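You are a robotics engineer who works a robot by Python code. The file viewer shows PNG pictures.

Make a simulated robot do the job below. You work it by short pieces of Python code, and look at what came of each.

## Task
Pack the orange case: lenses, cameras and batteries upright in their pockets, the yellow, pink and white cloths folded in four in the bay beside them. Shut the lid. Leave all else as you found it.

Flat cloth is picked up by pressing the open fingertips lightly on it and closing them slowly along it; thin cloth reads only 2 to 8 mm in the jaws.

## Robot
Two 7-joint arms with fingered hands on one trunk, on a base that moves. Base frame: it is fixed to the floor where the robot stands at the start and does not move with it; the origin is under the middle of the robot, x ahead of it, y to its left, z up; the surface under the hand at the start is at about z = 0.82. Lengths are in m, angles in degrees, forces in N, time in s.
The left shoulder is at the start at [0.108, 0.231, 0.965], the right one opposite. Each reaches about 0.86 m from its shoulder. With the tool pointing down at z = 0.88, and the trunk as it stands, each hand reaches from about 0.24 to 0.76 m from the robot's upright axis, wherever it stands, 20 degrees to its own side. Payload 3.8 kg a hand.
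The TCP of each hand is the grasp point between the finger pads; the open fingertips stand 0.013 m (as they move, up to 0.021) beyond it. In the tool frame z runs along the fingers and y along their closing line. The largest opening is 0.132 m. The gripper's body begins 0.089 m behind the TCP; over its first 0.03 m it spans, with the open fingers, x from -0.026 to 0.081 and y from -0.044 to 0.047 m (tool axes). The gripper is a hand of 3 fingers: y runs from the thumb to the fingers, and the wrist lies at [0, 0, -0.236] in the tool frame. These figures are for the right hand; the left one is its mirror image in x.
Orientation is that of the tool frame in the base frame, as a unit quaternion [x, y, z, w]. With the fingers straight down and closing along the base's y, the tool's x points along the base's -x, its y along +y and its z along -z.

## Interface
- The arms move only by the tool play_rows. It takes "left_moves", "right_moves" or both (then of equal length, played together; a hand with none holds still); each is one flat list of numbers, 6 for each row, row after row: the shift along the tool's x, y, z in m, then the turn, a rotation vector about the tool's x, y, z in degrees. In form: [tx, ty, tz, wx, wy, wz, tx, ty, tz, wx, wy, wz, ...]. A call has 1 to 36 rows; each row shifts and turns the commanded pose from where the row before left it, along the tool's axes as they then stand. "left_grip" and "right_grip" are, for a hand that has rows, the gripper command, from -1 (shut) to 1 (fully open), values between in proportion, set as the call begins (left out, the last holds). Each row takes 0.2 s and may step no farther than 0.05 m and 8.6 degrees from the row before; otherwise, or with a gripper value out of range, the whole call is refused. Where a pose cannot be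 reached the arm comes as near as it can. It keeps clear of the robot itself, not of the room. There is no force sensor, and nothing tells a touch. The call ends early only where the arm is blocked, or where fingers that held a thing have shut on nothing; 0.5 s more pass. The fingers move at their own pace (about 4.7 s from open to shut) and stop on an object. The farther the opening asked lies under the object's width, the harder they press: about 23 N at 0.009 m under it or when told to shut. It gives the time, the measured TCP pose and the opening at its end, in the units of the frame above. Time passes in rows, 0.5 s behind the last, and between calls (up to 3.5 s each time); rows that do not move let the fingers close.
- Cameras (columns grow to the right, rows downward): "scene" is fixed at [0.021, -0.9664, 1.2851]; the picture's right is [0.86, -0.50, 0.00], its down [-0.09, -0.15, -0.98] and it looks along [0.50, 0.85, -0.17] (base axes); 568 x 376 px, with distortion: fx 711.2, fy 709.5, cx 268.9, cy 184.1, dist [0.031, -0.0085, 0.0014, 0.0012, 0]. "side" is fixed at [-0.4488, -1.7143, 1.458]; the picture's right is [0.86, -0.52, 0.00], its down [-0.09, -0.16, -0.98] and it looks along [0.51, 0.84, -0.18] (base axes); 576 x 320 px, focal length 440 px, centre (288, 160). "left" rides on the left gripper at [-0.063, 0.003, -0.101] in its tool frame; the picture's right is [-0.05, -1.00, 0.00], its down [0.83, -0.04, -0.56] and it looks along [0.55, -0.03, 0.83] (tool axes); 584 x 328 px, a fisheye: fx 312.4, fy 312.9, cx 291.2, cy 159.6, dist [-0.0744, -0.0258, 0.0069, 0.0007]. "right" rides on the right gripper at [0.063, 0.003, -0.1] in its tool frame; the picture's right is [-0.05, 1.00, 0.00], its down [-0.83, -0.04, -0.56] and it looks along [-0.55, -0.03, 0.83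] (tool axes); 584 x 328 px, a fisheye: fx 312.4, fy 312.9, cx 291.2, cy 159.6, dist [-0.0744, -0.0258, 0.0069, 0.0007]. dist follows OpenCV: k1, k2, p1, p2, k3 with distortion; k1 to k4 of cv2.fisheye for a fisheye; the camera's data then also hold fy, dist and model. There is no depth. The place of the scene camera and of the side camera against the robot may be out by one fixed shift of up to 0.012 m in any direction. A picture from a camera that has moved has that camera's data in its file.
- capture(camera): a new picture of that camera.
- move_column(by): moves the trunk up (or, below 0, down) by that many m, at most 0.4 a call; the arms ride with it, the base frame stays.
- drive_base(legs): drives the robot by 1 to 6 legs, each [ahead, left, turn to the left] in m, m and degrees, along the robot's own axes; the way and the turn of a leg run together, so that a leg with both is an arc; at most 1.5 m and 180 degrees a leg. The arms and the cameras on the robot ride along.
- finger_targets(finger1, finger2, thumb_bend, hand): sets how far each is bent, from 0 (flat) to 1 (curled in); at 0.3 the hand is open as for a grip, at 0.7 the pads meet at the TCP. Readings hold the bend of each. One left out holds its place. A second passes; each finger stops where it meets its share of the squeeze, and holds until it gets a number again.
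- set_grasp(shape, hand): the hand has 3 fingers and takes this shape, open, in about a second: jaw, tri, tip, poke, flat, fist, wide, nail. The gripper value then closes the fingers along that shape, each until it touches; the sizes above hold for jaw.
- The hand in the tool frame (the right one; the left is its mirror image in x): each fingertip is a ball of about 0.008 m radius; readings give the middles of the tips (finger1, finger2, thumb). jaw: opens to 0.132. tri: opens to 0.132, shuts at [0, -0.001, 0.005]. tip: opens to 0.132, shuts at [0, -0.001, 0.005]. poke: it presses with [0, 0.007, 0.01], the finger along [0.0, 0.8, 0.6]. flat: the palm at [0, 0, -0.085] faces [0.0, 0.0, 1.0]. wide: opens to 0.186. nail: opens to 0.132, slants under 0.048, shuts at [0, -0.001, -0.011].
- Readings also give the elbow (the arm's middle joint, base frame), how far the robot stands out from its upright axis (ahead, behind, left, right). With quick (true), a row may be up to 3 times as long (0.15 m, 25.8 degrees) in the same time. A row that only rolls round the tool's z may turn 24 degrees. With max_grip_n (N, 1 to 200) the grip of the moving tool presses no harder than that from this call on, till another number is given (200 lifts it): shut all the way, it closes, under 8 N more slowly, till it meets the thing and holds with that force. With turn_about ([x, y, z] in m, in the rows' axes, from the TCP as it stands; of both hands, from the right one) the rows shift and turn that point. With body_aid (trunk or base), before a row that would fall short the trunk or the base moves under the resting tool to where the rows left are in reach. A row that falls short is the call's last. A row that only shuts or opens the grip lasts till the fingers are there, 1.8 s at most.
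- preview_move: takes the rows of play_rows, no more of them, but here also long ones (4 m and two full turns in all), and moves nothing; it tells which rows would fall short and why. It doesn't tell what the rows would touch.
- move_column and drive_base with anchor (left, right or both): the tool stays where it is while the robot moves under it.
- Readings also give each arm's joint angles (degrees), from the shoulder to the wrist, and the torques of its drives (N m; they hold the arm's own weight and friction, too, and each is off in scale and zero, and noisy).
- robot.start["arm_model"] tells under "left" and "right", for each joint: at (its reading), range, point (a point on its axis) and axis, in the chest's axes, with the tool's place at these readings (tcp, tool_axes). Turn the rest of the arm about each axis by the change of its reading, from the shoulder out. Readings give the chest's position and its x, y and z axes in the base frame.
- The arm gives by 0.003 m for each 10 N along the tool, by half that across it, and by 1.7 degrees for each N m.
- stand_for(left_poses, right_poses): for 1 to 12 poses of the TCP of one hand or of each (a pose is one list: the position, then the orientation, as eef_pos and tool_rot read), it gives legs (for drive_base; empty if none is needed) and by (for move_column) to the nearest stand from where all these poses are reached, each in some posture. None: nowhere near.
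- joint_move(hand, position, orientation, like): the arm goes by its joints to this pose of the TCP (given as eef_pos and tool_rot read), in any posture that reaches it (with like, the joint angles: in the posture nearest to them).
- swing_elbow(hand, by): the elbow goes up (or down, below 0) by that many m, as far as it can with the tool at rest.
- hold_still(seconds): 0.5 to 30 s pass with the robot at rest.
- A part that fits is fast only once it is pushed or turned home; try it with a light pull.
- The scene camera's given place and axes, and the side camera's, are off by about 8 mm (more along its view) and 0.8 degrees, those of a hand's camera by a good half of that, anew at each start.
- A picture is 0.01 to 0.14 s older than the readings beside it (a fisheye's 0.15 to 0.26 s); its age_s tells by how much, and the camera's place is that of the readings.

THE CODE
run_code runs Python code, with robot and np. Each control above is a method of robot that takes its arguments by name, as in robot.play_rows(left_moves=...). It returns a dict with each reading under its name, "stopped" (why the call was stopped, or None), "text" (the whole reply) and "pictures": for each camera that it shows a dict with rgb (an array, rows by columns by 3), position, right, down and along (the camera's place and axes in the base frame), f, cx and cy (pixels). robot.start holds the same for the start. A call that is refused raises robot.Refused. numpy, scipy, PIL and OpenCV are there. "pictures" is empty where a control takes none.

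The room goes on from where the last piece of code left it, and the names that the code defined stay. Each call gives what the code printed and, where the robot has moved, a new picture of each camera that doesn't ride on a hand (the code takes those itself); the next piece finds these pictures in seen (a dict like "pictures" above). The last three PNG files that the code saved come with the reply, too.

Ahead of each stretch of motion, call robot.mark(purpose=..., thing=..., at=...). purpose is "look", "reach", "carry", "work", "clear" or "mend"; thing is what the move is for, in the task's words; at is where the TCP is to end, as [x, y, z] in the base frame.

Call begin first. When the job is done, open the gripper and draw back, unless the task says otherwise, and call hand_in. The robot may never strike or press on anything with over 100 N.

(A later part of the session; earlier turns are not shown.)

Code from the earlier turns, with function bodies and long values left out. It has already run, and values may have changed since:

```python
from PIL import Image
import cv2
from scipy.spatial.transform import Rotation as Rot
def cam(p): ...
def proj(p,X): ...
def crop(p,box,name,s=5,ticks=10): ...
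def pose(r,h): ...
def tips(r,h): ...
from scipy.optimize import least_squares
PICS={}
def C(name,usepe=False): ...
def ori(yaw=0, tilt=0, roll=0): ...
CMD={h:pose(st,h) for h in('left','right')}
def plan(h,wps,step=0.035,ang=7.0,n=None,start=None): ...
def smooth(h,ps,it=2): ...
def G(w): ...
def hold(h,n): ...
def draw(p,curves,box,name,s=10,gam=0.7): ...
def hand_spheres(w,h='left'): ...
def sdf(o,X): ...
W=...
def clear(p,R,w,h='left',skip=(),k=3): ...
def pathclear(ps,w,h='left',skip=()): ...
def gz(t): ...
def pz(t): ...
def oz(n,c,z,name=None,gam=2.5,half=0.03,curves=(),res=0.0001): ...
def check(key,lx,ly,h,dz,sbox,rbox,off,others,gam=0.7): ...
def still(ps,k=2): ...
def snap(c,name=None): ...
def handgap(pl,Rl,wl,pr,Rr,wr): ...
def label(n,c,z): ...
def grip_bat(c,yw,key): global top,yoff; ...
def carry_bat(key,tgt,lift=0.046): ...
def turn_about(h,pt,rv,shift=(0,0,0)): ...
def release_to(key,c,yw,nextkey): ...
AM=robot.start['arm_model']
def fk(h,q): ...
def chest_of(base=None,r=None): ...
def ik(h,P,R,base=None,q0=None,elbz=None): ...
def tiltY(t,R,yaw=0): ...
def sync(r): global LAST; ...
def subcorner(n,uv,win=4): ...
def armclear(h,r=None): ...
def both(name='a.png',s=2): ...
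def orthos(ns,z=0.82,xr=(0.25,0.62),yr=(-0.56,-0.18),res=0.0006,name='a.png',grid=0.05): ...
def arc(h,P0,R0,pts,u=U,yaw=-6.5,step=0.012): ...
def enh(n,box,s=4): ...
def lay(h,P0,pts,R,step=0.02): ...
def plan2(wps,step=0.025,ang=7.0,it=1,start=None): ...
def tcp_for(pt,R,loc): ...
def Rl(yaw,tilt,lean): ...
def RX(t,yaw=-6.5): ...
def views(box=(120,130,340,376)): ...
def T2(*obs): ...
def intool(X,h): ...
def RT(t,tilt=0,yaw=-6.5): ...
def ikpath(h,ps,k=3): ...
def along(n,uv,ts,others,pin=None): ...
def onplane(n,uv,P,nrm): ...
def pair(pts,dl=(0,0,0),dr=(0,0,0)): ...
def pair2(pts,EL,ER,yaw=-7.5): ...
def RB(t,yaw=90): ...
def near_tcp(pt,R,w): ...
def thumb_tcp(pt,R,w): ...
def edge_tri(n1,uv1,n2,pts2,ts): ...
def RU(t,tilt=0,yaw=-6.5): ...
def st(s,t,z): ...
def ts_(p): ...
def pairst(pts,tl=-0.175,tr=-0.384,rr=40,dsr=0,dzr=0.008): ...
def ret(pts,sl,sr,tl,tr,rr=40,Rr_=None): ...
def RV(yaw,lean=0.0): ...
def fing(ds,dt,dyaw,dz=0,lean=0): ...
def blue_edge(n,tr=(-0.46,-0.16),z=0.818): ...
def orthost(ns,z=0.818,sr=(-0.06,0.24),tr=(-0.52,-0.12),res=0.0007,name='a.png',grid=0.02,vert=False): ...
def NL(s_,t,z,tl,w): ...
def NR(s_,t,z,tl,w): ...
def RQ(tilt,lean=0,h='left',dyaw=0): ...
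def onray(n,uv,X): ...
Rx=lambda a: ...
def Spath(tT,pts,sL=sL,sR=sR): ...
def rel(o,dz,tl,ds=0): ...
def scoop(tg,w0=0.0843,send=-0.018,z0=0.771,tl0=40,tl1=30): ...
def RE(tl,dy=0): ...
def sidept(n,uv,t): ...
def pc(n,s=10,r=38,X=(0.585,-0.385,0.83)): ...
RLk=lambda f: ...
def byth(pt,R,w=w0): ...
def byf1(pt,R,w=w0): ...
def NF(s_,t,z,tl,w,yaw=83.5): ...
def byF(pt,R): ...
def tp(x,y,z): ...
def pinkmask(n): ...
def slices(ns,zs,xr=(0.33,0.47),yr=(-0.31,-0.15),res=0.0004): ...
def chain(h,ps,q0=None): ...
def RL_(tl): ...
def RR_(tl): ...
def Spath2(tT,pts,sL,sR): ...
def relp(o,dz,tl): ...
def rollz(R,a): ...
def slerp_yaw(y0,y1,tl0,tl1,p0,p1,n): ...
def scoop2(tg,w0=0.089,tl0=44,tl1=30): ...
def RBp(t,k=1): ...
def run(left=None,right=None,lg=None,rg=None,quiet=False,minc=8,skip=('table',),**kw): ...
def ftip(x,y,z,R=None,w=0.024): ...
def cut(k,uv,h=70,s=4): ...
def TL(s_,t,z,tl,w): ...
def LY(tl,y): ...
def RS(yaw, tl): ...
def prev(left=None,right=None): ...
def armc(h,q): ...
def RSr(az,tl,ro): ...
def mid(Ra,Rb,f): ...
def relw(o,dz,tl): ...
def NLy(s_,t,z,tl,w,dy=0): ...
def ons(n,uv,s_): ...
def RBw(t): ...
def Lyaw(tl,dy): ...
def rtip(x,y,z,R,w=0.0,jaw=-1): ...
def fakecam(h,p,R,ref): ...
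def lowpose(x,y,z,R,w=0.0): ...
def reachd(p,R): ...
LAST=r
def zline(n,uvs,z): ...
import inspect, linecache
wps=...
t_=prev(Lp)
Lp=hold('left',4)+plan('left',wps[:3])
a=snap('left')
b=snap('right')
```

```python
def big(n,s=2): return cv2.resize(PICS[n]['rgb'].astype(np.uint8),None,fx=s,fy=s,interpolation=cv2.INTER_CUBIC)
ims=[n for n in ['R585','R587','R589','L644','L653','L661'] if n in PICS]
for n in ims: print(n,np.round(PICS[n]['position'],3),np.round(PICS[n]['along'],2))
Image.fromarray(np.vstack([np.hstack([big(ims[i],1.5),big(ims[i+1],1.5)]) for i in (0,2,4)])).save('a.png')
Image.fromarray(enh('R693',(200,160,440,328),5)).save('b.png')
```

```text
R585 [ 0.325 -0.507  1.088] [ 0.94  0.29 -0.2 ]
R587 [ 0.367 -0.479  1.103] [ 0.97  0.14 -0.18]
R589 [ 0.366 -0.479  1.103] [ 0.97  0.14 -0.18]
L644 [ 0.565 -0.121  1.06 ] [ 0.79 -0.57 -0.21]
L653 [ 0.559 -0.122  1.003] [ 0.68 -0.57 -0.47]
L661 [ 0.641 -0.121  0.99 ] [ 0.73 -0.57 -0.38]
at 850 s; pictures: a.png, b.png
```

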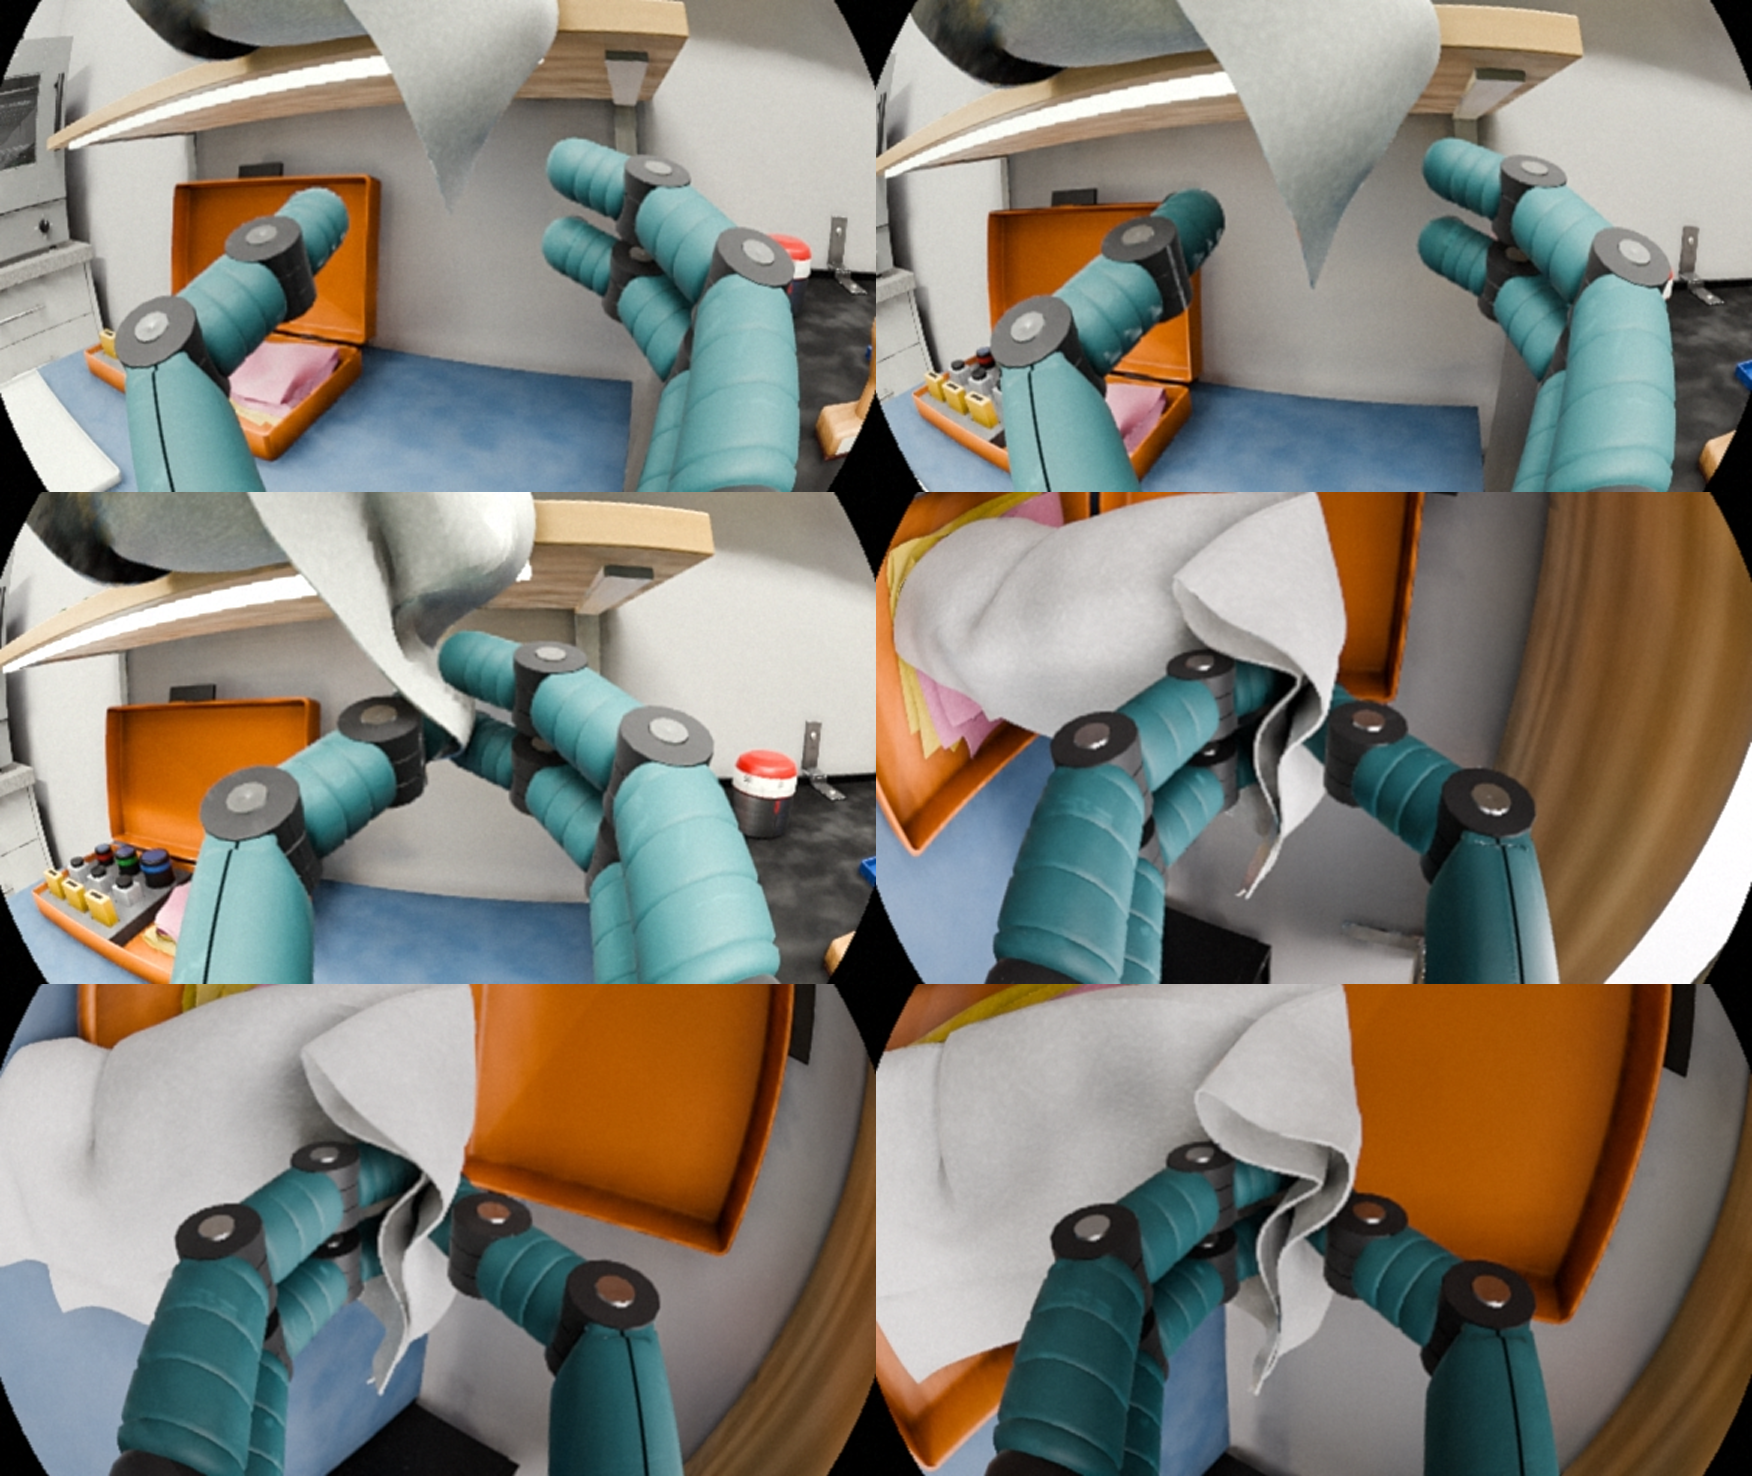

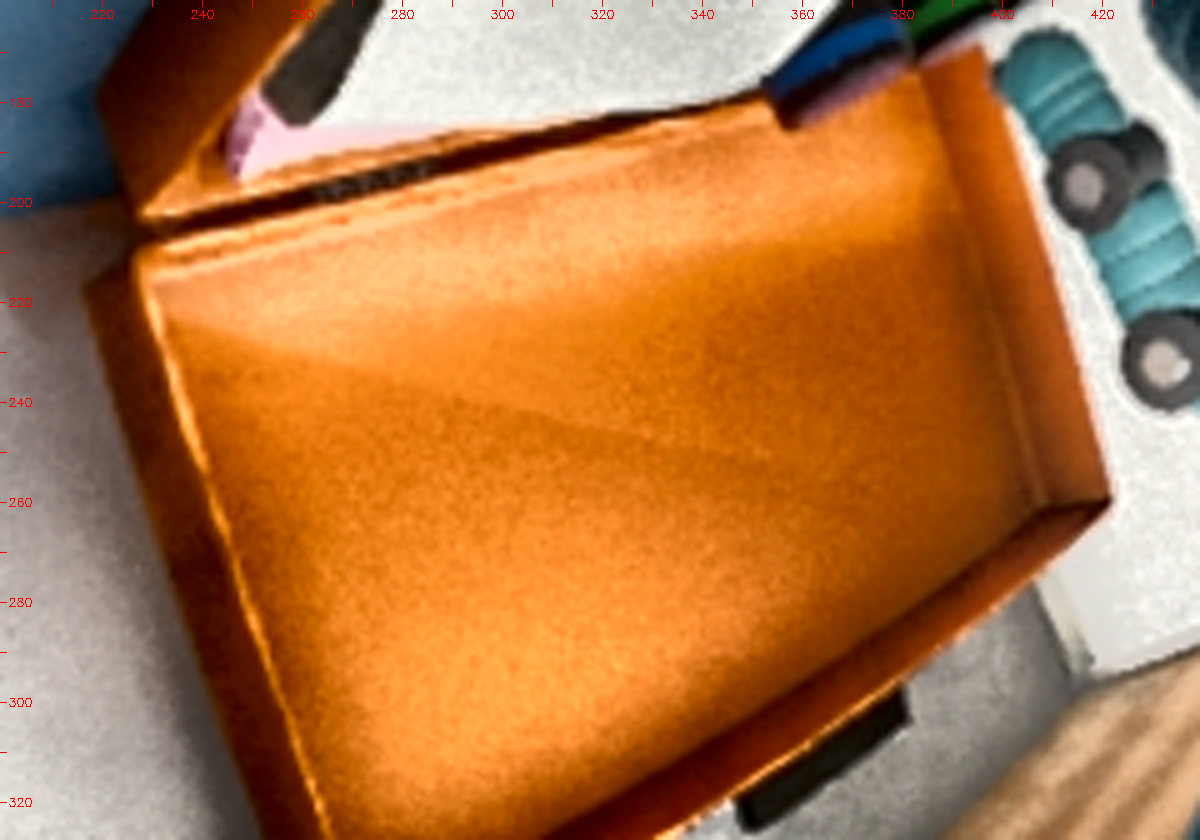

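```python
A=np.vstack([crop(PICS['R585'],(105,98,265,138),None,10),crop(PICS['R587'],(65,115,225,155),None,10),crop(PICS['R589'],(62,118,222,158),None,10)])
Image.fromarray(A).save('a.png')
Image.fromarray(np.hstack([crop(PICS['L653'],(455,0,555,190),None,5),crop(PICS['L661'],(450,0,550,240),None,5)[:950],crop(PICS['L692'],(400,70,584,260),None,5)])).save('b.png')
Image.fromarray(enh('R693',(330,250,430,328),10)).save('c.png')
```

```text
at 850 s; pictures: a.png, b.png, c.png
```

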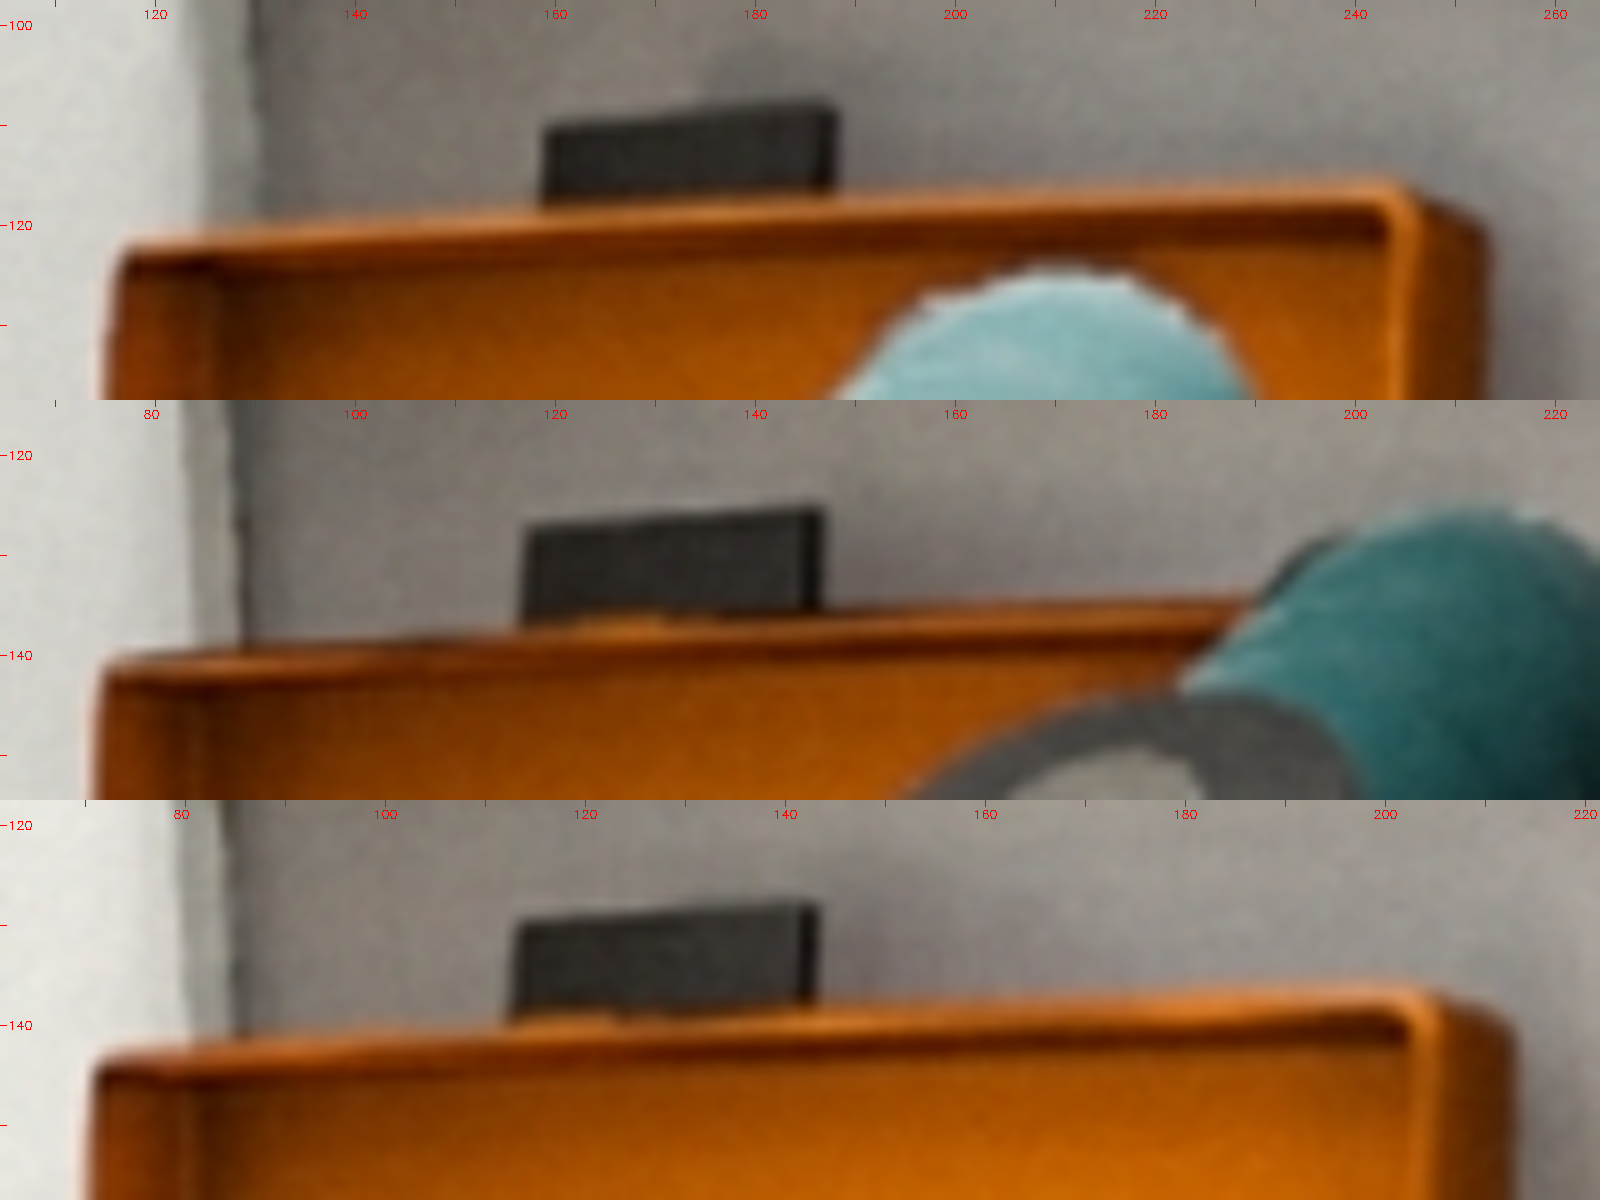

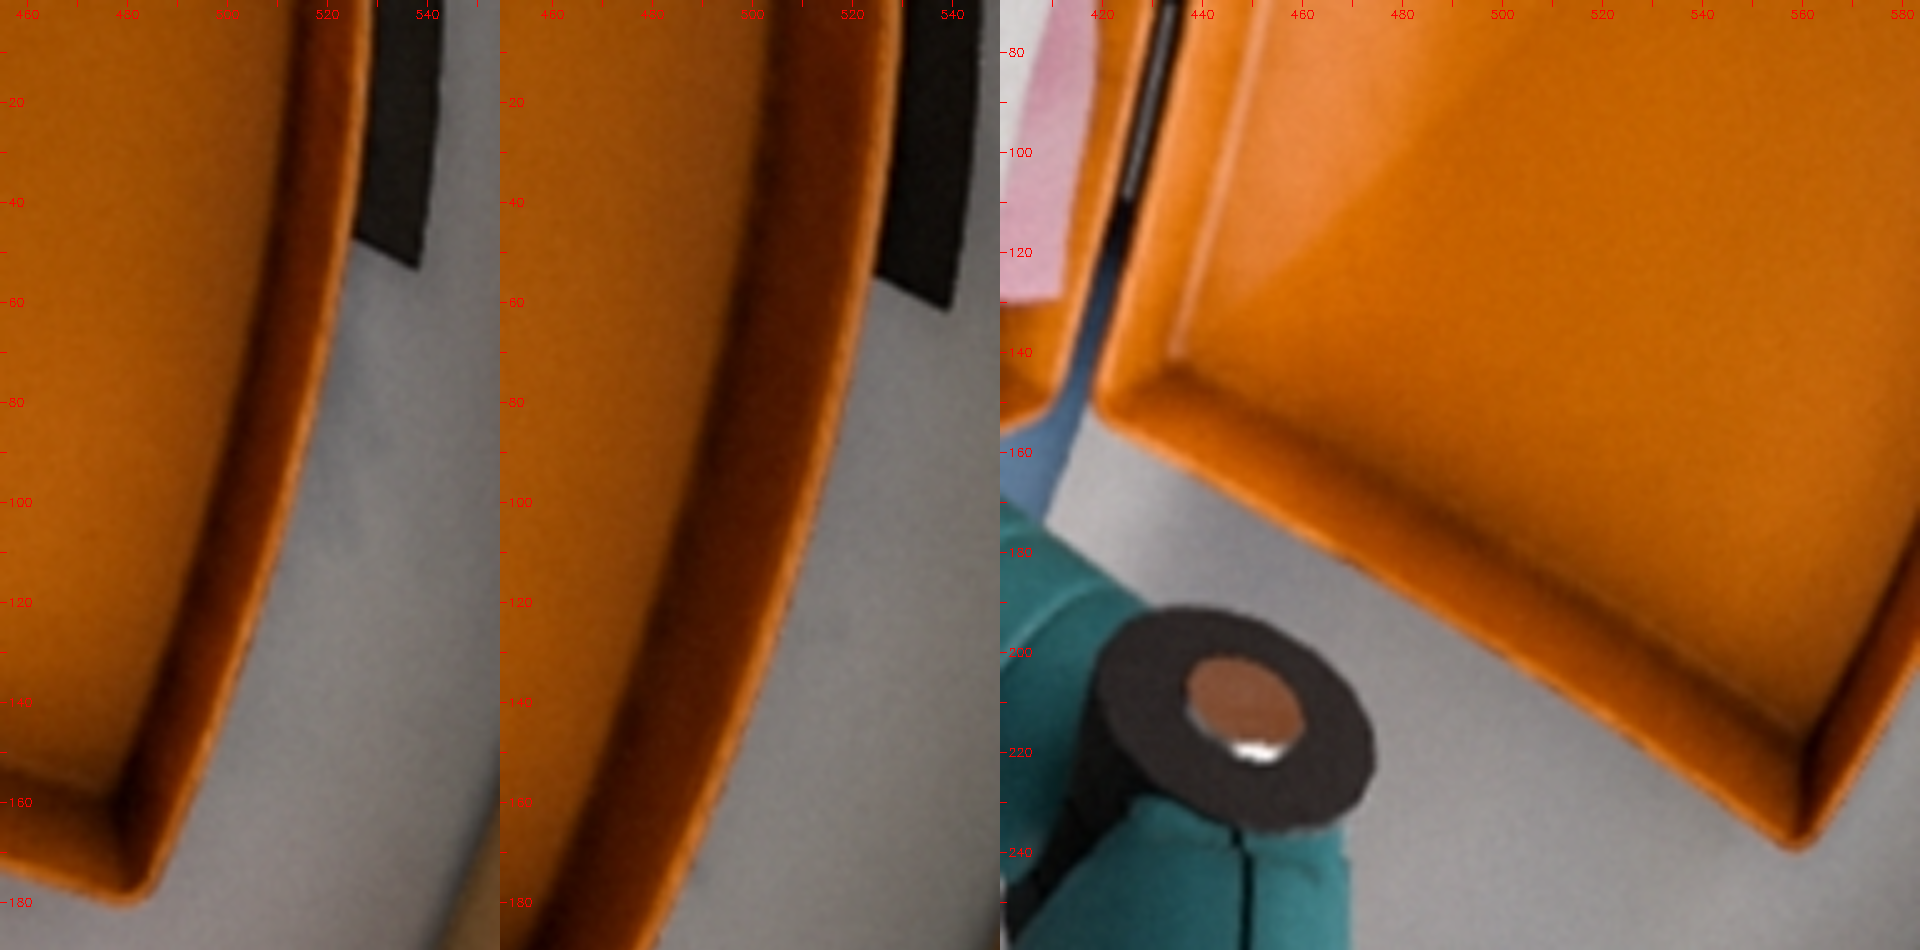

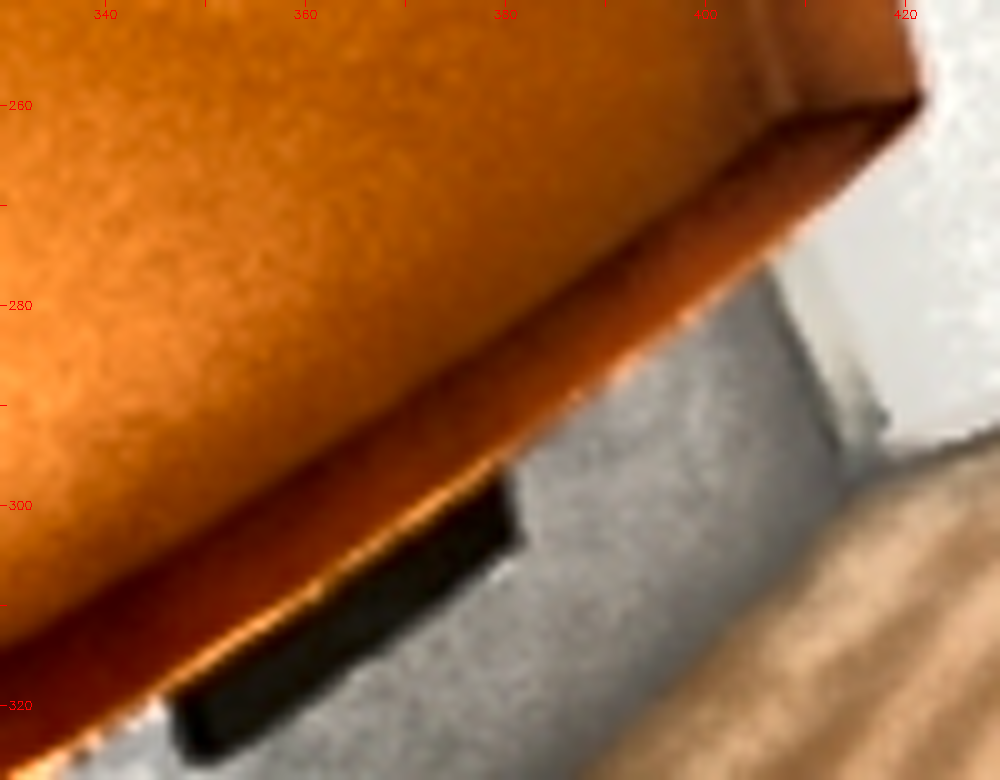

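```python
print('tab top right front'); tr=T2(('R585',(186,107.5)),('R587',(144.5,125)),('R589',(141.5,127.7)),('L653',(538.3,53.5)),('L661',(539.5,62)),('R693',(350.5,326.3)))
print('tab top left front'); tl=T2(('R585',(159,109.7)),('R587',(117,127)),('R589',(113.3,129.5)),('R693',(382,304)))
print('rim top right'); rr=T2(('R585',(246,115.3)),('R589',(205.5,136.2)),('L653',(482.5,182)),('L692',(559.5,241)))
print('rim top left'); rl=T2(('R585',(116,122)),('R587',(74.5,140.3)),('R589',(70.5,143.5)),('R693',(423,260.5)))
print('rim bottom right'); rb=T2(('L692',(417,153)),('R693',(226,209.5)))
print('base back right'); bb=T2(('L692',(410,152.5)),('R693',(226.5,204)))
print('back top right'); T2(('R585',(254,119)),('R589',(213.5,139.3)))
print('inner back top right'); T2(('L653',(478,161)),('L692',(559,220.5)))
print('inner back top left'); 
print('hinge bar right end'); T2(('L692',(425,110)),('R693',(262,198.5)))
```

```text
tab top right front
[ 0.8464 -0.1347  1.0734] [0.0077, 0.0064, 0.0061, 0.0052, 0.0052, 0.0071]
tab top left front
[ 0.8682 -0.0378  1.0783] [0.0055, 0.0055, 0.0052, 0.0055]
rim top right
[ 0.8238 -0.2728  1.0505] [0.0045, 0.0034, 0.0037, 0.0041]
rim top left
[0.8672 0.1243 1.0601] [0.0056, 0.0073, 0.0075, 0.0058]
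rim bottom right
[ 0.7856 -0.2736  0.8566] [0.0001, 0.0001]
base back right
[ 0.7787 -0.2735  0.8524] [0.0002, 0.0002]
back top right
[ 0.8392 -0.2796  1.0464] [0.0003, 0.0003]
inner back top right
[ 0.9653 -0.3275  1.0472] [0.0013, 0.0013]
inner back top left
hinge bar right end
[ 0.7816 -0.2249  0.8557] [0.0002, 0.0002]
at 850 s; pictures: none, as the robot has not moved
```

```python
for n in ['R585','R587','R589','L644','L653','L661','L692','R693']:
    r_=PICS[n]['r']; print(n,[ (k,np.round(r_[k],3)) for k in r_ if 'base' in k][:3])
# lid frame: hinge point H (mid), yaw; point (r,y,n) at angle phi
def lidpt(par,r,y,n,phi=None):
    hx,hy,hz,yaw,ph=par[:5]; ph=np.radians(ph if phi is None else phi)
    v=np.array([-r*np.cos(ph)+n*np.sin(ph),y,r*np.sin(ph)+n*np.cos(ph)])
    return np.array([hx,hy,hz])+Rot.from_euler('z',yaw,degrees=True).apply(v)
names=['R585','R587','R589','L653','L661','L692','R693']
obs=[('tr','R585',(186,107.5)),('tr','R587',(144.5,125)),('tr','R589',(141.5,127.7)),('tr','L653',(538.3,53.5)),('tr','L661',(539.5,62)),('tr','R693',(350.5,326.3)),
('trb','R585',(188.3,108)),('trb','R587',(147,125.3)),('trb','R589',(143.6,128)),('trb','R693',(347,323.5)),
('tl','R585',(159,109.7)),('tl','R587',(117,127)),('tl','R589',(113.3,129.5)),('tl','R693',(382,304)),
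('rr','R585',(246,115.3)),('rr','R589',(205.5,136.2)),('rr','L653',(482.5,182)),('rr','L692',(559.5,241)),('rr','L661',(461,228)),
('rl','R585',(116,122)),('rl','R587',(74.5,140.3)),('rl','R589',(70.5,143.5)),('rl','R693',(423,260.5)),
('rb','L692',(417,153)),('rb','R693',(226,209.5)),('bb','L692',(410,152.5)),('bb','R693',(226.5,204)),
('br','R585',(254,119)),('br','R589',(213.5,139.3)),('ib','L653',(478,161)),('ib','L692',(559,220.5)),('ib','R585',(243,123)),
('bbk','R693',(216,217)),('fr','L692',(222.5,220)),('fr','R693',(327.5,81))]
obs=[o for o in obs if not(o[0]=='ib' and o[1]=='R585') and not (o[0]=='rr' and o[1]=='L661')]
def model(x):
    par=x[:5]; L,Wd,D,r0,th,tw,tn,tt,n0=x[5:14]
    P={'tr':(L+th,-tw/2,tn),'trb':(L+th,-tw/2,tn+tt),'tl':(L+th,tw/2,tn),'rr':(L,-Wd/2,n0),'rl':(L,Wd/2,n0),'rb':(r0,-Wd/2,n0),'br':(L,-Wd/2,D),'ib':(L-0.004,-Wd/2+0.004,D-0.004),'bbk':(r0,-Wd/2,D)}
    X={k:lidpt(par,*v) for k,v in P.items()}
    X['bb']=lidpt(par,r0,-Wd/2,-n0,0); X['fr']=lidpt(par,L,-Wd/2,-n0,0); return X
def camadj(n,v):
    c=dict(C(n)); T=Rot.from_rotvec(np.radians(v[:3]))
    for k in ('right','down','along'): c[k]=T.apply(np.array(c[k]))
    c['position']=np.array(c['position'])+v[3:]*0.001; return c
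x0=np.r_[0.789,-0.093,0.856,-1.2,102,0.202,0.36,0.035,0.003,0.018,0.07,0.013,0.006,0.0005,np.zeros(6*len(names))]
def res(x):
    X=model(x); cs={n:camadj(n,x[14+6*i:20+6*i]) for i,n in enumerate(names)}
    e=[np.ravel(proj(cs[n],X[k]))-np.array(uv) for k,n,uv in obs]
    pr=np.concatenate([x[14+6*i:20+6*i]/np.array([.35,.35,.35,3,3,2])/(0.4 if n=='L692' else 1) for i,n in enumerate(names)])
    return np.r_[np.concatenate(e)/0.8,pr,(x[3]+1.25)/0.3,(x[6]-0.36)/0.003,(x[13]-0.0005)/0.001,(x[2]-0.856)/0.002]
s=least_squares(res,x0); x=s.x
print(dict(zip('hx hy hz yaw phi L W D r0 tabh tabw tabn tabt n0'.split(),x[:14].round(4))))
print(x[14:].reshape(-1,6).round(2))
print([(k,n,np.round(s.fun[2*i:2*i+2]*0.8,1).tolist()) for i,(k,n,uv) in enumerate(obs)])
print({k:v.round(4).tolist() for k,v in model(x).items()})
LX=x[:14].copy()
```

```text
R585 []
R587 []
R589 []
L644 []
L653 []
L661 []
L692 []
R693 []
{'hx': np.float64(0.7887), 'hy': np.float64(-0.0955), 'hz': np.float64(0.8541), 'yaw': np.float64(-1.7431), 'phi': np.float64(103.0181), 'L': np.float64(0.2006), 'W': np.float64(0.3596), 'D': np.float64(0.0365), 'r0': np.float64(0.0047), 'tabh': np.float64(0.023), 'tabw': np.float64(0.0778), 'tabn': np.float64(0.0121), 'tabt': np.float64(0.0086), 'n0': np.float64(0.001)}
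[[-0.63  0.21 -0.57  3.21 -0.99 -0.89]
 [-0.76  0.52  0.01 -0.46 -1.64 -2.04]
 [-0.74  0.13 -0.56  3.37 -0.91 -0.75]
 [-0.28  0.   -0.07 -1.12  0.8   0.21]
 [-0.01  0.02  0.04  0.17  0.7  -0.14]
 [-0.2  -0.06 -0.   -1.8   0.65  0.9 ]
 [-0.46 -0.14  0.66  6.05 -2.   -0.12]]
[('tr', 'R585', [0.5, 0.0]), ('tr', 'R587', [0.4, -0.4]), ('tr', 'R589', [0.1, -0.1]), ('tr', 'L653', [-0.4, -0.4]), ('tr', 'L661', [-0.0, -0.0]), ('tr', 'R693', [1.4, -0.8]), ('trb', 'R585', [0.7, 0.1]), ('trb', 'R587', [0.4, -0.2]), ('trb', 'R589', [0.6, 0.1]), ('trb', 'R693', [0.9, 1.7]), ('tl', 'R585', [0.2, 0.1]), ('tl', 'R587', [-0.3, 0.3]), ('tl', 'R589', [0.2, 0.7]), ('tl', 'R693', [-0.2, -0.4]), ('rr', 'R585', [-0.7, 0.2]), ('rr', 'R589', [-0.8, 0.1]), ('rr', 'L653', [0.6, -0.0]), ('rr', 'L692', [0.2, -0.4]), ('rl', 'R585', [0.4, 0.9]), ('rl', 'R587', [-0.4, 1.1]), ('rl', 'R589', [0.7, 0.7]), ('rl', 'R693', [0.1, -0.3]), ('rb', 'L692', [0.6, 1.2]), ('rb', 'R693', [0.1, 0.6]), ('bb', 'L692', [-0.0, 0.7]), ('bb', 'R693', [-0.1, -0.5]), ('br', 'R585', [-0.3, -0.9]), ('br', 'R589', [-0.0, -1.0]), ('ib', 'L653', [-0.2, 0.6]), ('ib', 'L692', [1.4, -0.7]), ('bbk', 'R693', [-1.1, -2.1]), ('fr', 'L692', [-1.1, -0.1]), ('fr', 'R693', [-0.6, 1.3])]
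{'tr': [0.8497, -0.1362, 1.0693], 'trb': [0.858, -0.1365, 1.0673], 'tl': [0.852, -0.0585, 1.0693], 'rr': [0.8293, -0.2766, 1.0493], 'rl': [0.8403, 0.0828, 1.0493], 'rb': [0.7852, -0.2752, 0.8585], 'br': [0.8639, -0.2776, 1.0413], 'ib': [0.8592, -0.2735, 1.0383], 'bbk': [0.8198, -0.2763, 0.8505], 'bb': [0.7785, -0.275, 0.8531], 'fr': [0.5827, -0.2691, 0.8531]}
at 850 s; pictures: none, as the robot has not moved
```

```python
s_=snap('scene')
Image.fromarray(np.vstack([crop(PICS[s_],(215,130,395,215),None,8),crop(PICS[s_],(388,185,568,250),None,8)])).save('a.png')
Image.fromarray(np.vstack([crop(PICS['R585'],(20,0,470,115),None,4),crop(PICS['R589'],(0,0,450,130),None,4)])).save('b.png')
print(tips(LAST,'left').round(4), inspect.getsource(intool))
p,R=pose(LAST,'left'); print(R.inv().apply(tips(LAST,'left')-p).round(4))
print(AM['left']['range'])
print([k for k in LAST.keys()])
```

```text
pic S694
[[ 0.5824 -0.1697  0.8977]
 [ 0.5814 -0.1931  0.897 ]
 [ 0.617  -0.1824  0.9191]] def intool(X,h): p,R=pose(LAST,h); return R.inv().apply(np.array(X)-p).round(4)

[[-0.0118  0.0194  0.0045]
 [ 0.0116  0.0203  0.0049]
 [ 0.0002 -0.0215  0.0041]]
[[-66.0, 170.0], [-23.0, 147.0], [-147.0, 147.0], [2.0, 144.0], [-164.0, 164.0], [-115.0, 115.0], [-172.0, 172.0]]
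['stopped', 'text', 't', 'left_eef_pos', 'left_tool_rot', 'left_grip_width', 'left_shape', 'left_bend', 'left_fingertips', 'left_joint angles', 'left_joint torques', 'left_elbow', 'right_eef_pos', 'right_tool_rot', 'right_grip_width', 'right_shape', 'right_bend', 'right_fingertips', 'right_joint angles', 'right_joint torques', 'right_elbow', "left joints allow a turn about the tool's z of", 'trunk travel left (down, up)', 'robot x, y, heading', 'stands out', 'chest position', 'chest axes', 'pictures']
at 850 s; pictures: a.png, b.png
```

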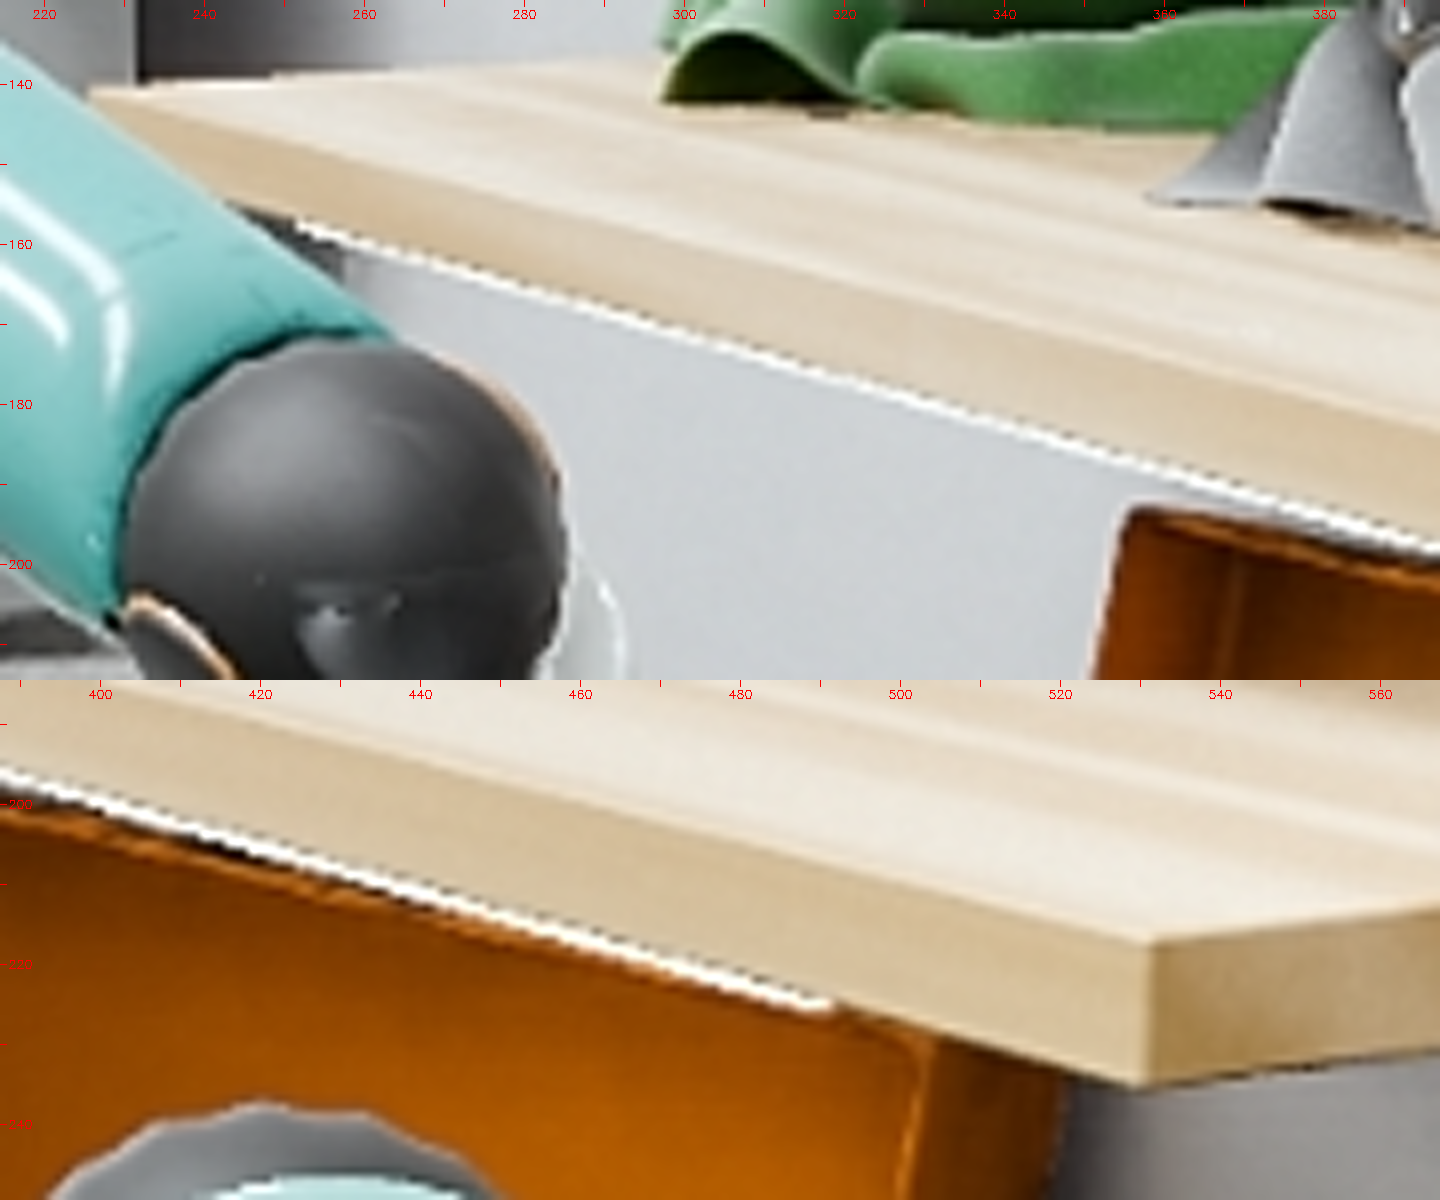

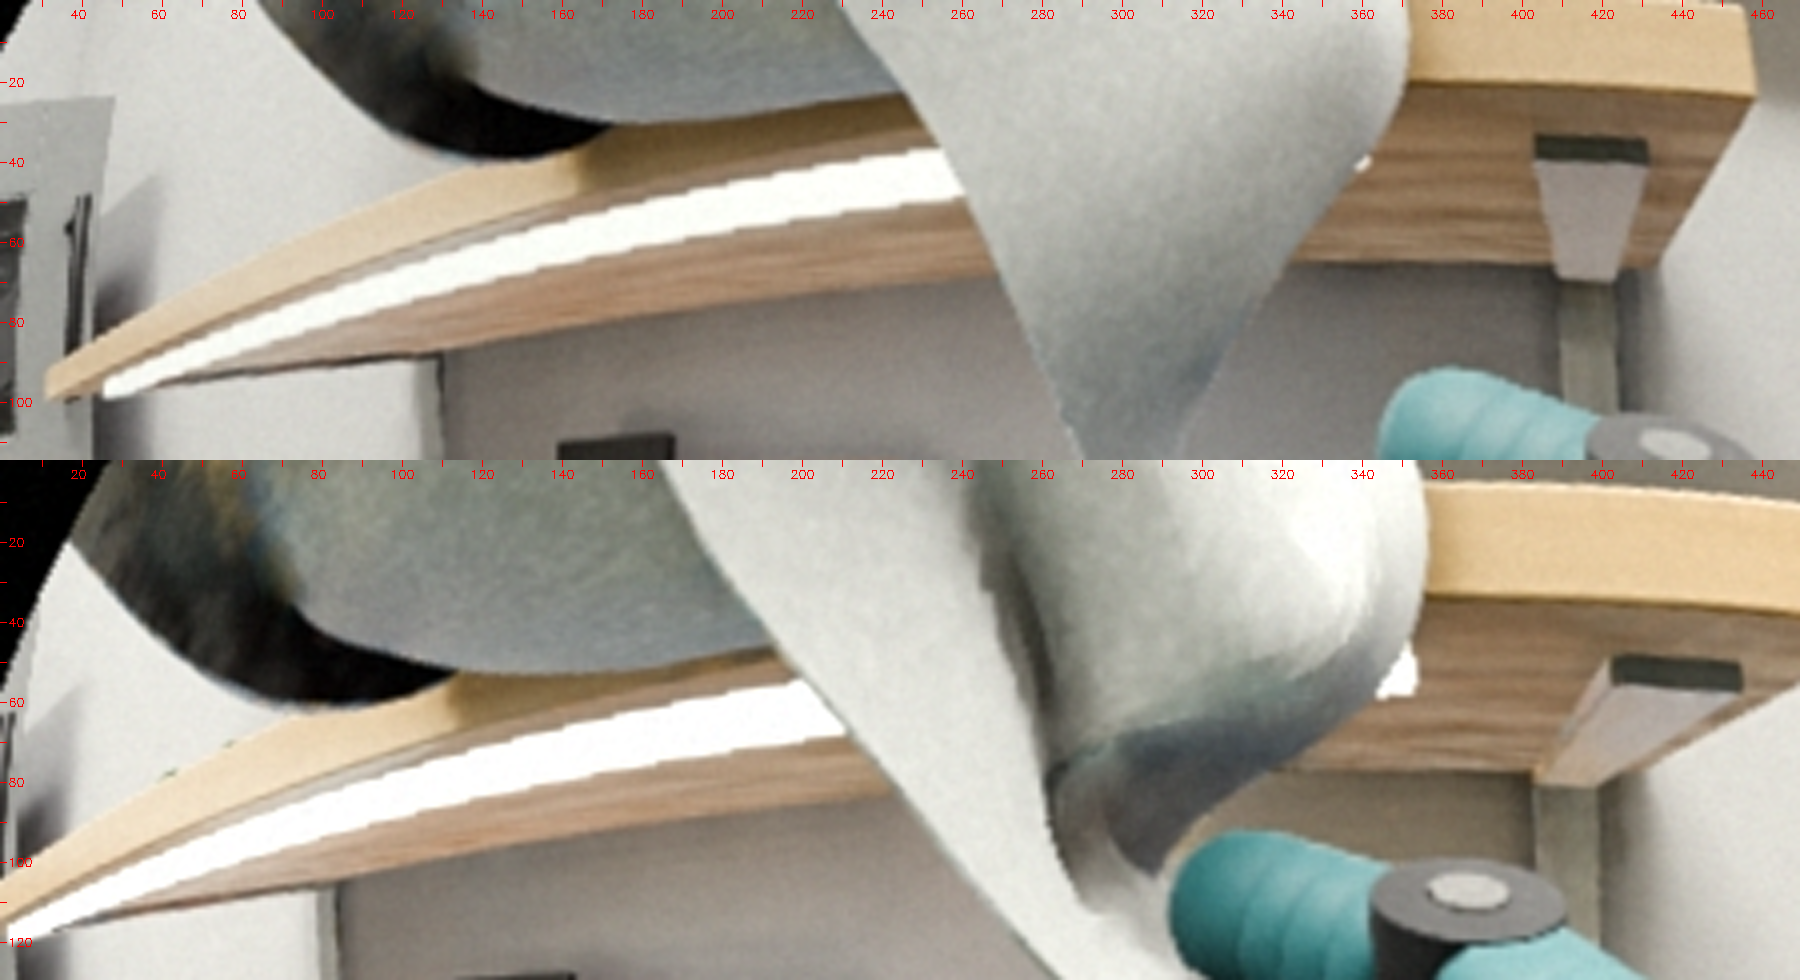

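```python
c_=st(0.295,-0.09,0); W['strip']={'c':(c_[0],c_[1]),'s':(0.035,0.70),'yaw':-6.5,'z':(1.125,1.135)}
def tolid(X,phi,P=None):
    P=LX if P is None else P
    v=Rot.from_euler('z',-P[3],degrees=True).apply(np.atleast_2d(X)-P[:3]); ph=np.radians(phi)
    return np.c_[-v[:,0]*np.cos(ph)+v[:,2]*np.sin(ph),v[:,1],v[:,0]*np.sin(ph)+v[:,2]*np.cos(ph)]
def boxd(Q,lo,hi):
    lo=np.array(lo);hi=np.array(hi); q=np.abs(Q-(lo+hi)/2)-(hi-lo)/2
    return np.linalg.norm(np.maximum(q,0),axis=1)+np.minimum(q.max(1),0)
def lidd(X,phi):
    L,Wd,D,r0,th,tw,tn,tt,n0=LX[5:14]; Q=tolid(X,phi); t=0.004
    return {'wall':boxd(Q,(L-t,-Wd/2,n0),(L,Wd/2,D)),'plate':boxd(Q,(r0,-Wd/2,D-t),(L,Wd/2,D)),'tab':boxd(Q,(L,-tw/2,tn),(L+th,tw/2,tn+tt)),
            'sideR':boxd(Q,(r0,-Wd/2,n0),(L,-Wd/2+t,D)),'sideL':boxd(Q,(r0,Wd/2-t,n0),(L,Wd/2,D))}
def lidclear(p,R,w,phi,h='left',Sp=None):
    Sp=hand_spheres(w,h) if Sp is None else Sp; X=np.array(p)+R.apply(Sp[:,:3])
    return {k:round(float((v-Sp[:,3]).min())*1000,1) for k,v in lidd(X,phi).items() if (v-Sp[:,3]).min()<0.05}
def RL(T,dy=0): return tiltY(T,ori(90+LX[3]+dy),LX[3]+dy)
print(RL(88).as_matrix().round(3))
yl=0.057
def pinchpose(phi,T,n=0.014):
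    R=RL(T); return lidpt(LX,LX[5]-0.002,yl,n,phi)-R.apply([0,0,0.0045]),R
pg=pinchpose(103,88); print(pg[0])
wps=[((0.603,-0.118,0.955),RL(48,3),0.025),((0.69,-0.06,1.003),RL(72,2),0.035),((0.785,-0.038,1.043),RL(87),0.03)]
Lp=smooth('left',plan('left',wps),1)
allp=Lp+[pg]+[pinchpose(ph,T) for ph,T in ((90,89),(75,89),(60,86))]+[(np.array([0.65,-0.04,0.97]),RL(68)),(np.array([0.60,-0.05,0.90]),RL(56)),(np.array([0.58,-0.06,0.865]),RL(48))]
q=None
for p,R in allp:
    q,e,el=ik('left',p,R,q0=q); print(p.round(3),e,q,el,armc('left',q),clear(p,R,0.03,'left',('lidtop',),2),round(handgap(p,R,0.03,*CMD['right'],0.11),3))
print(lidclear(*pg,0.03,103))
print('right hand vs lid',[lidclear(*CMD['right'],0.11,ph,'right') for ph in (0,10,20,30,45)])
print(prev(allp)[:400])
```

```text
[[-0.03  -0.035  0.999]
 [-1.     0.001 -0.03 ]
 [ 0.    -0.999 -0.035]]
[ 0.8442 -0.0401  1.0446]
[ 0.598 -0.166  0.923] 0.0 [ 134.   66. -111.  113.   67.  -61.  -88.] [0.361 0.091 1.232] {'shelf': 0.069} [('wallF', 41.4), ('shelf', 63.6)] 0.084
[ 0.6   -0.15   0.934] 0.0 [ 135.   69. -111.  117.   61.  -62.  -84.] [0.352 0.107 1.232] {'shelf': 0.084} [('wallF', 51.0), ('items', 59.8)] 0.099
[ 0.601 -0.134  0.944] 0.0 [ 135.   72. -112.  120.   55.  -63.  -81.] [0.343 0.122 1.232] {'shelf': 0.095} [('items', 55.0), ('wallF', 60.7)] 0.114
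[ 0.608 -0.118  0.955] 0.0 [ 135.   74. -113.  122.   50.  -64.  -79.] [0.335 0.135 1.231] {} [('items', 54.1), ('shelf', 67.2)] 0.13
[ 0.625 -0.103  0.967] 0.0 [ 134.   77. -114.  123.   41.  -64.  -77.] [0.329 0.147 1.226] {} [('items', 58.5), ('shelf', 62.6)] 0.145
[ 0.646 -0.089  0.979] 0.0 [ 132.   78. -114.  122.   33.  -63.  -75.] [0.325 0.155 1.219] {} [('shelf', 55.7), ('strip', 56.8)] 0.161
[ 0.668 -0.074  0.991] 0.0 [ 130.   80. -114.  120.   24.  -61.  -73.] [0.322 0.163 1.212] {'shelf': 0.098} [('strip', 48.9), ('shelf', 50.2)] 0.177
[ 0.69  -0.062  1.002] 0.0 [ 127.   80. -114.  117.   16.  -60.  -70.] [0.323 0.166 1.203] {'shelf': 0.093} [('strip', 43.6), ('shelf', 47.2)] 0.193
[ 0.714 -0.054  1.013] 0.0 [ 126.   80. -113.  112.   11.  -57.  -68.] [0.326 0.166 1.198] {'shelf': 0.074} [('strip', 34.9), ('shelf', 43.6)] 0.208
[ 0.738 -0.049  1.023] 0.0 [ 124.   79. -112.  108.    6.  -55.  -65.] [0.331 0.162 1.192] {'shelf': 0.064} [('strip', 31.6), ('shelf', 41.6)] 0.223
[ 0.761 -0.044  1.033] 0.0 [ 122.   77. -111.  102.    0.  -52.  -62.] [0.337 0.157 1.186] {'shelf': 0.052} [('strip', 29.8), ('shelf', 34.5)] 0.231
[ 0.785 -0.038  1.043] 0.0 [ 120.   75. -110.   96.   -5.  -50.  -58.] [0.345 0.15  1.178] {'shelf': 0.045} [('shelf', 27.3), ('strip', 29.7)] 0.236
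[ 0.844 -0.04   1.045] 0.0 [ 117.   67. -109.   78.   -7.  -41.  -55.] [0.372 0.114 1.162] {'shelf': 0.028} [('shelf', 26.5), ('strip', 32.1)] 0.245
[ 0.8   -0.039  1.053] 0.0 [ 119.   73. -109.   92.   -7.  -48.  -57.] [0.351 0.143 1.175] {'shelf': 0.04} [('shelf', 19.1), ('strip', 29.7)] 0.238
[ 0.748 -0.037  1.05 ] 0.0 [ 120.   80. -110.  106.   -8.  -56.  -58.] [0.329 0.169 1.181] {'shelf': 0.07} [('shelf', 22.3), ('strip', 26.1)] 0.236
[ 0.699 -0.036  1.033] 0.0 [ 121.   85. -111.  117.   -6.  -61.  -61.] [0.308 0.189 1.184] {} [('strip', 28.2), ('shelf', 36.2)] 0.222
[ 0.65 -0.04  0.97] 0.0 [ 125.   87. -115.  124.   13.  -58.  -71.] [0.296 0.197 1.194] {} [('items', 51.4), ('wallF', 75.9)] 0.2
[ 0.6  -0.05  0.9 ] 0.0 [ 123.   85. -118.  129.   21.  -59.  -71.] [0.305 0.191 1.188] {} [('wallF', 13.6), ('items', 19.7)] 0.179
[ 0.58  -0.06   0.865] 0.0 [ 123.   82. -119.  129.   28.  -58.  -72.] [0.317 0.18  1.187] {} [('wallF', 11.3), ('items', 12.5)] 0.169
{'wall': 12.5, 'plate': 5.6, 'tab': 10.4}
right hand vs lid [{}, {}, {}, {}, {}]
every row is in reach
left fingertips at the last pose, as now bent (base frame): [[0.57, -0.048, 0.847], [0.57, -0.072, 0.847], [0.597, -0.06, 0.878]]
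at 850 s; pictures: scene, side
```

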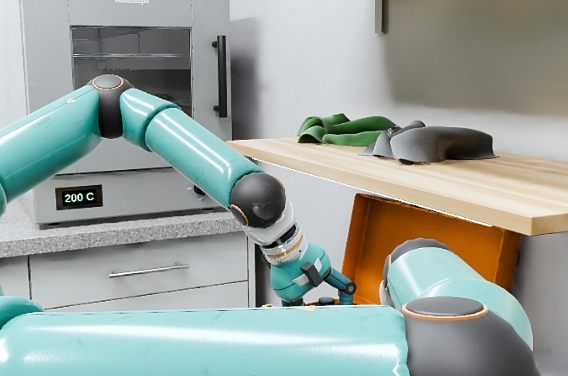

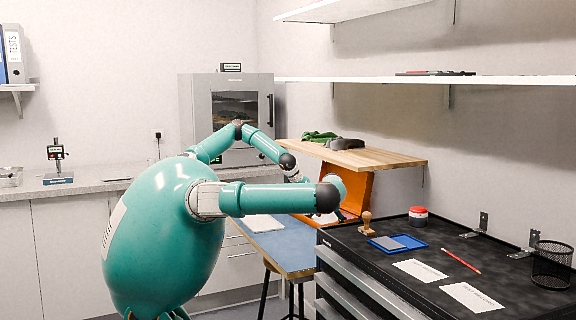

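```python
robot.mark(purpose='reach',thing='lid of the orange case',at=list(map(float,pg[0])))
rest=Lp[5:]
r=run(left=still(Lp[:5],2),lg=G(0.03))
a=snap('left'); b=snap('right')
Image.fromarray(np.vstack([big(a),big(b)])).save('a.png')
orthos([a],z=0.85,xr=(0.56,0.82),yr=(-0.31,-0.03),res=0.0003,name='b.png',grid=0.02)
Image.fromarray(enh(a,(120,0,400,200),5)).save('c.png')
```

```text
left pos [ 0.6243 -0.1035  0.9667] err mm [-0.4 -0.  -0.3] deg 0.1 w 0.0297 bend [0.61, 0.61, 0.61] elb [0.3291, 0.1459, 1.2269] q [134.7, 76.7, -114.5, 123.1, 41.1, -63.5, -76.7]
t 851.5 stopped None chest [0.015, -0.2642, 1.0931] base [-0.0219, -0.2593, -7.8]
pic L695
pic R696
at 852 s; pictures: scene, side, a.png, b.png, c.png
```

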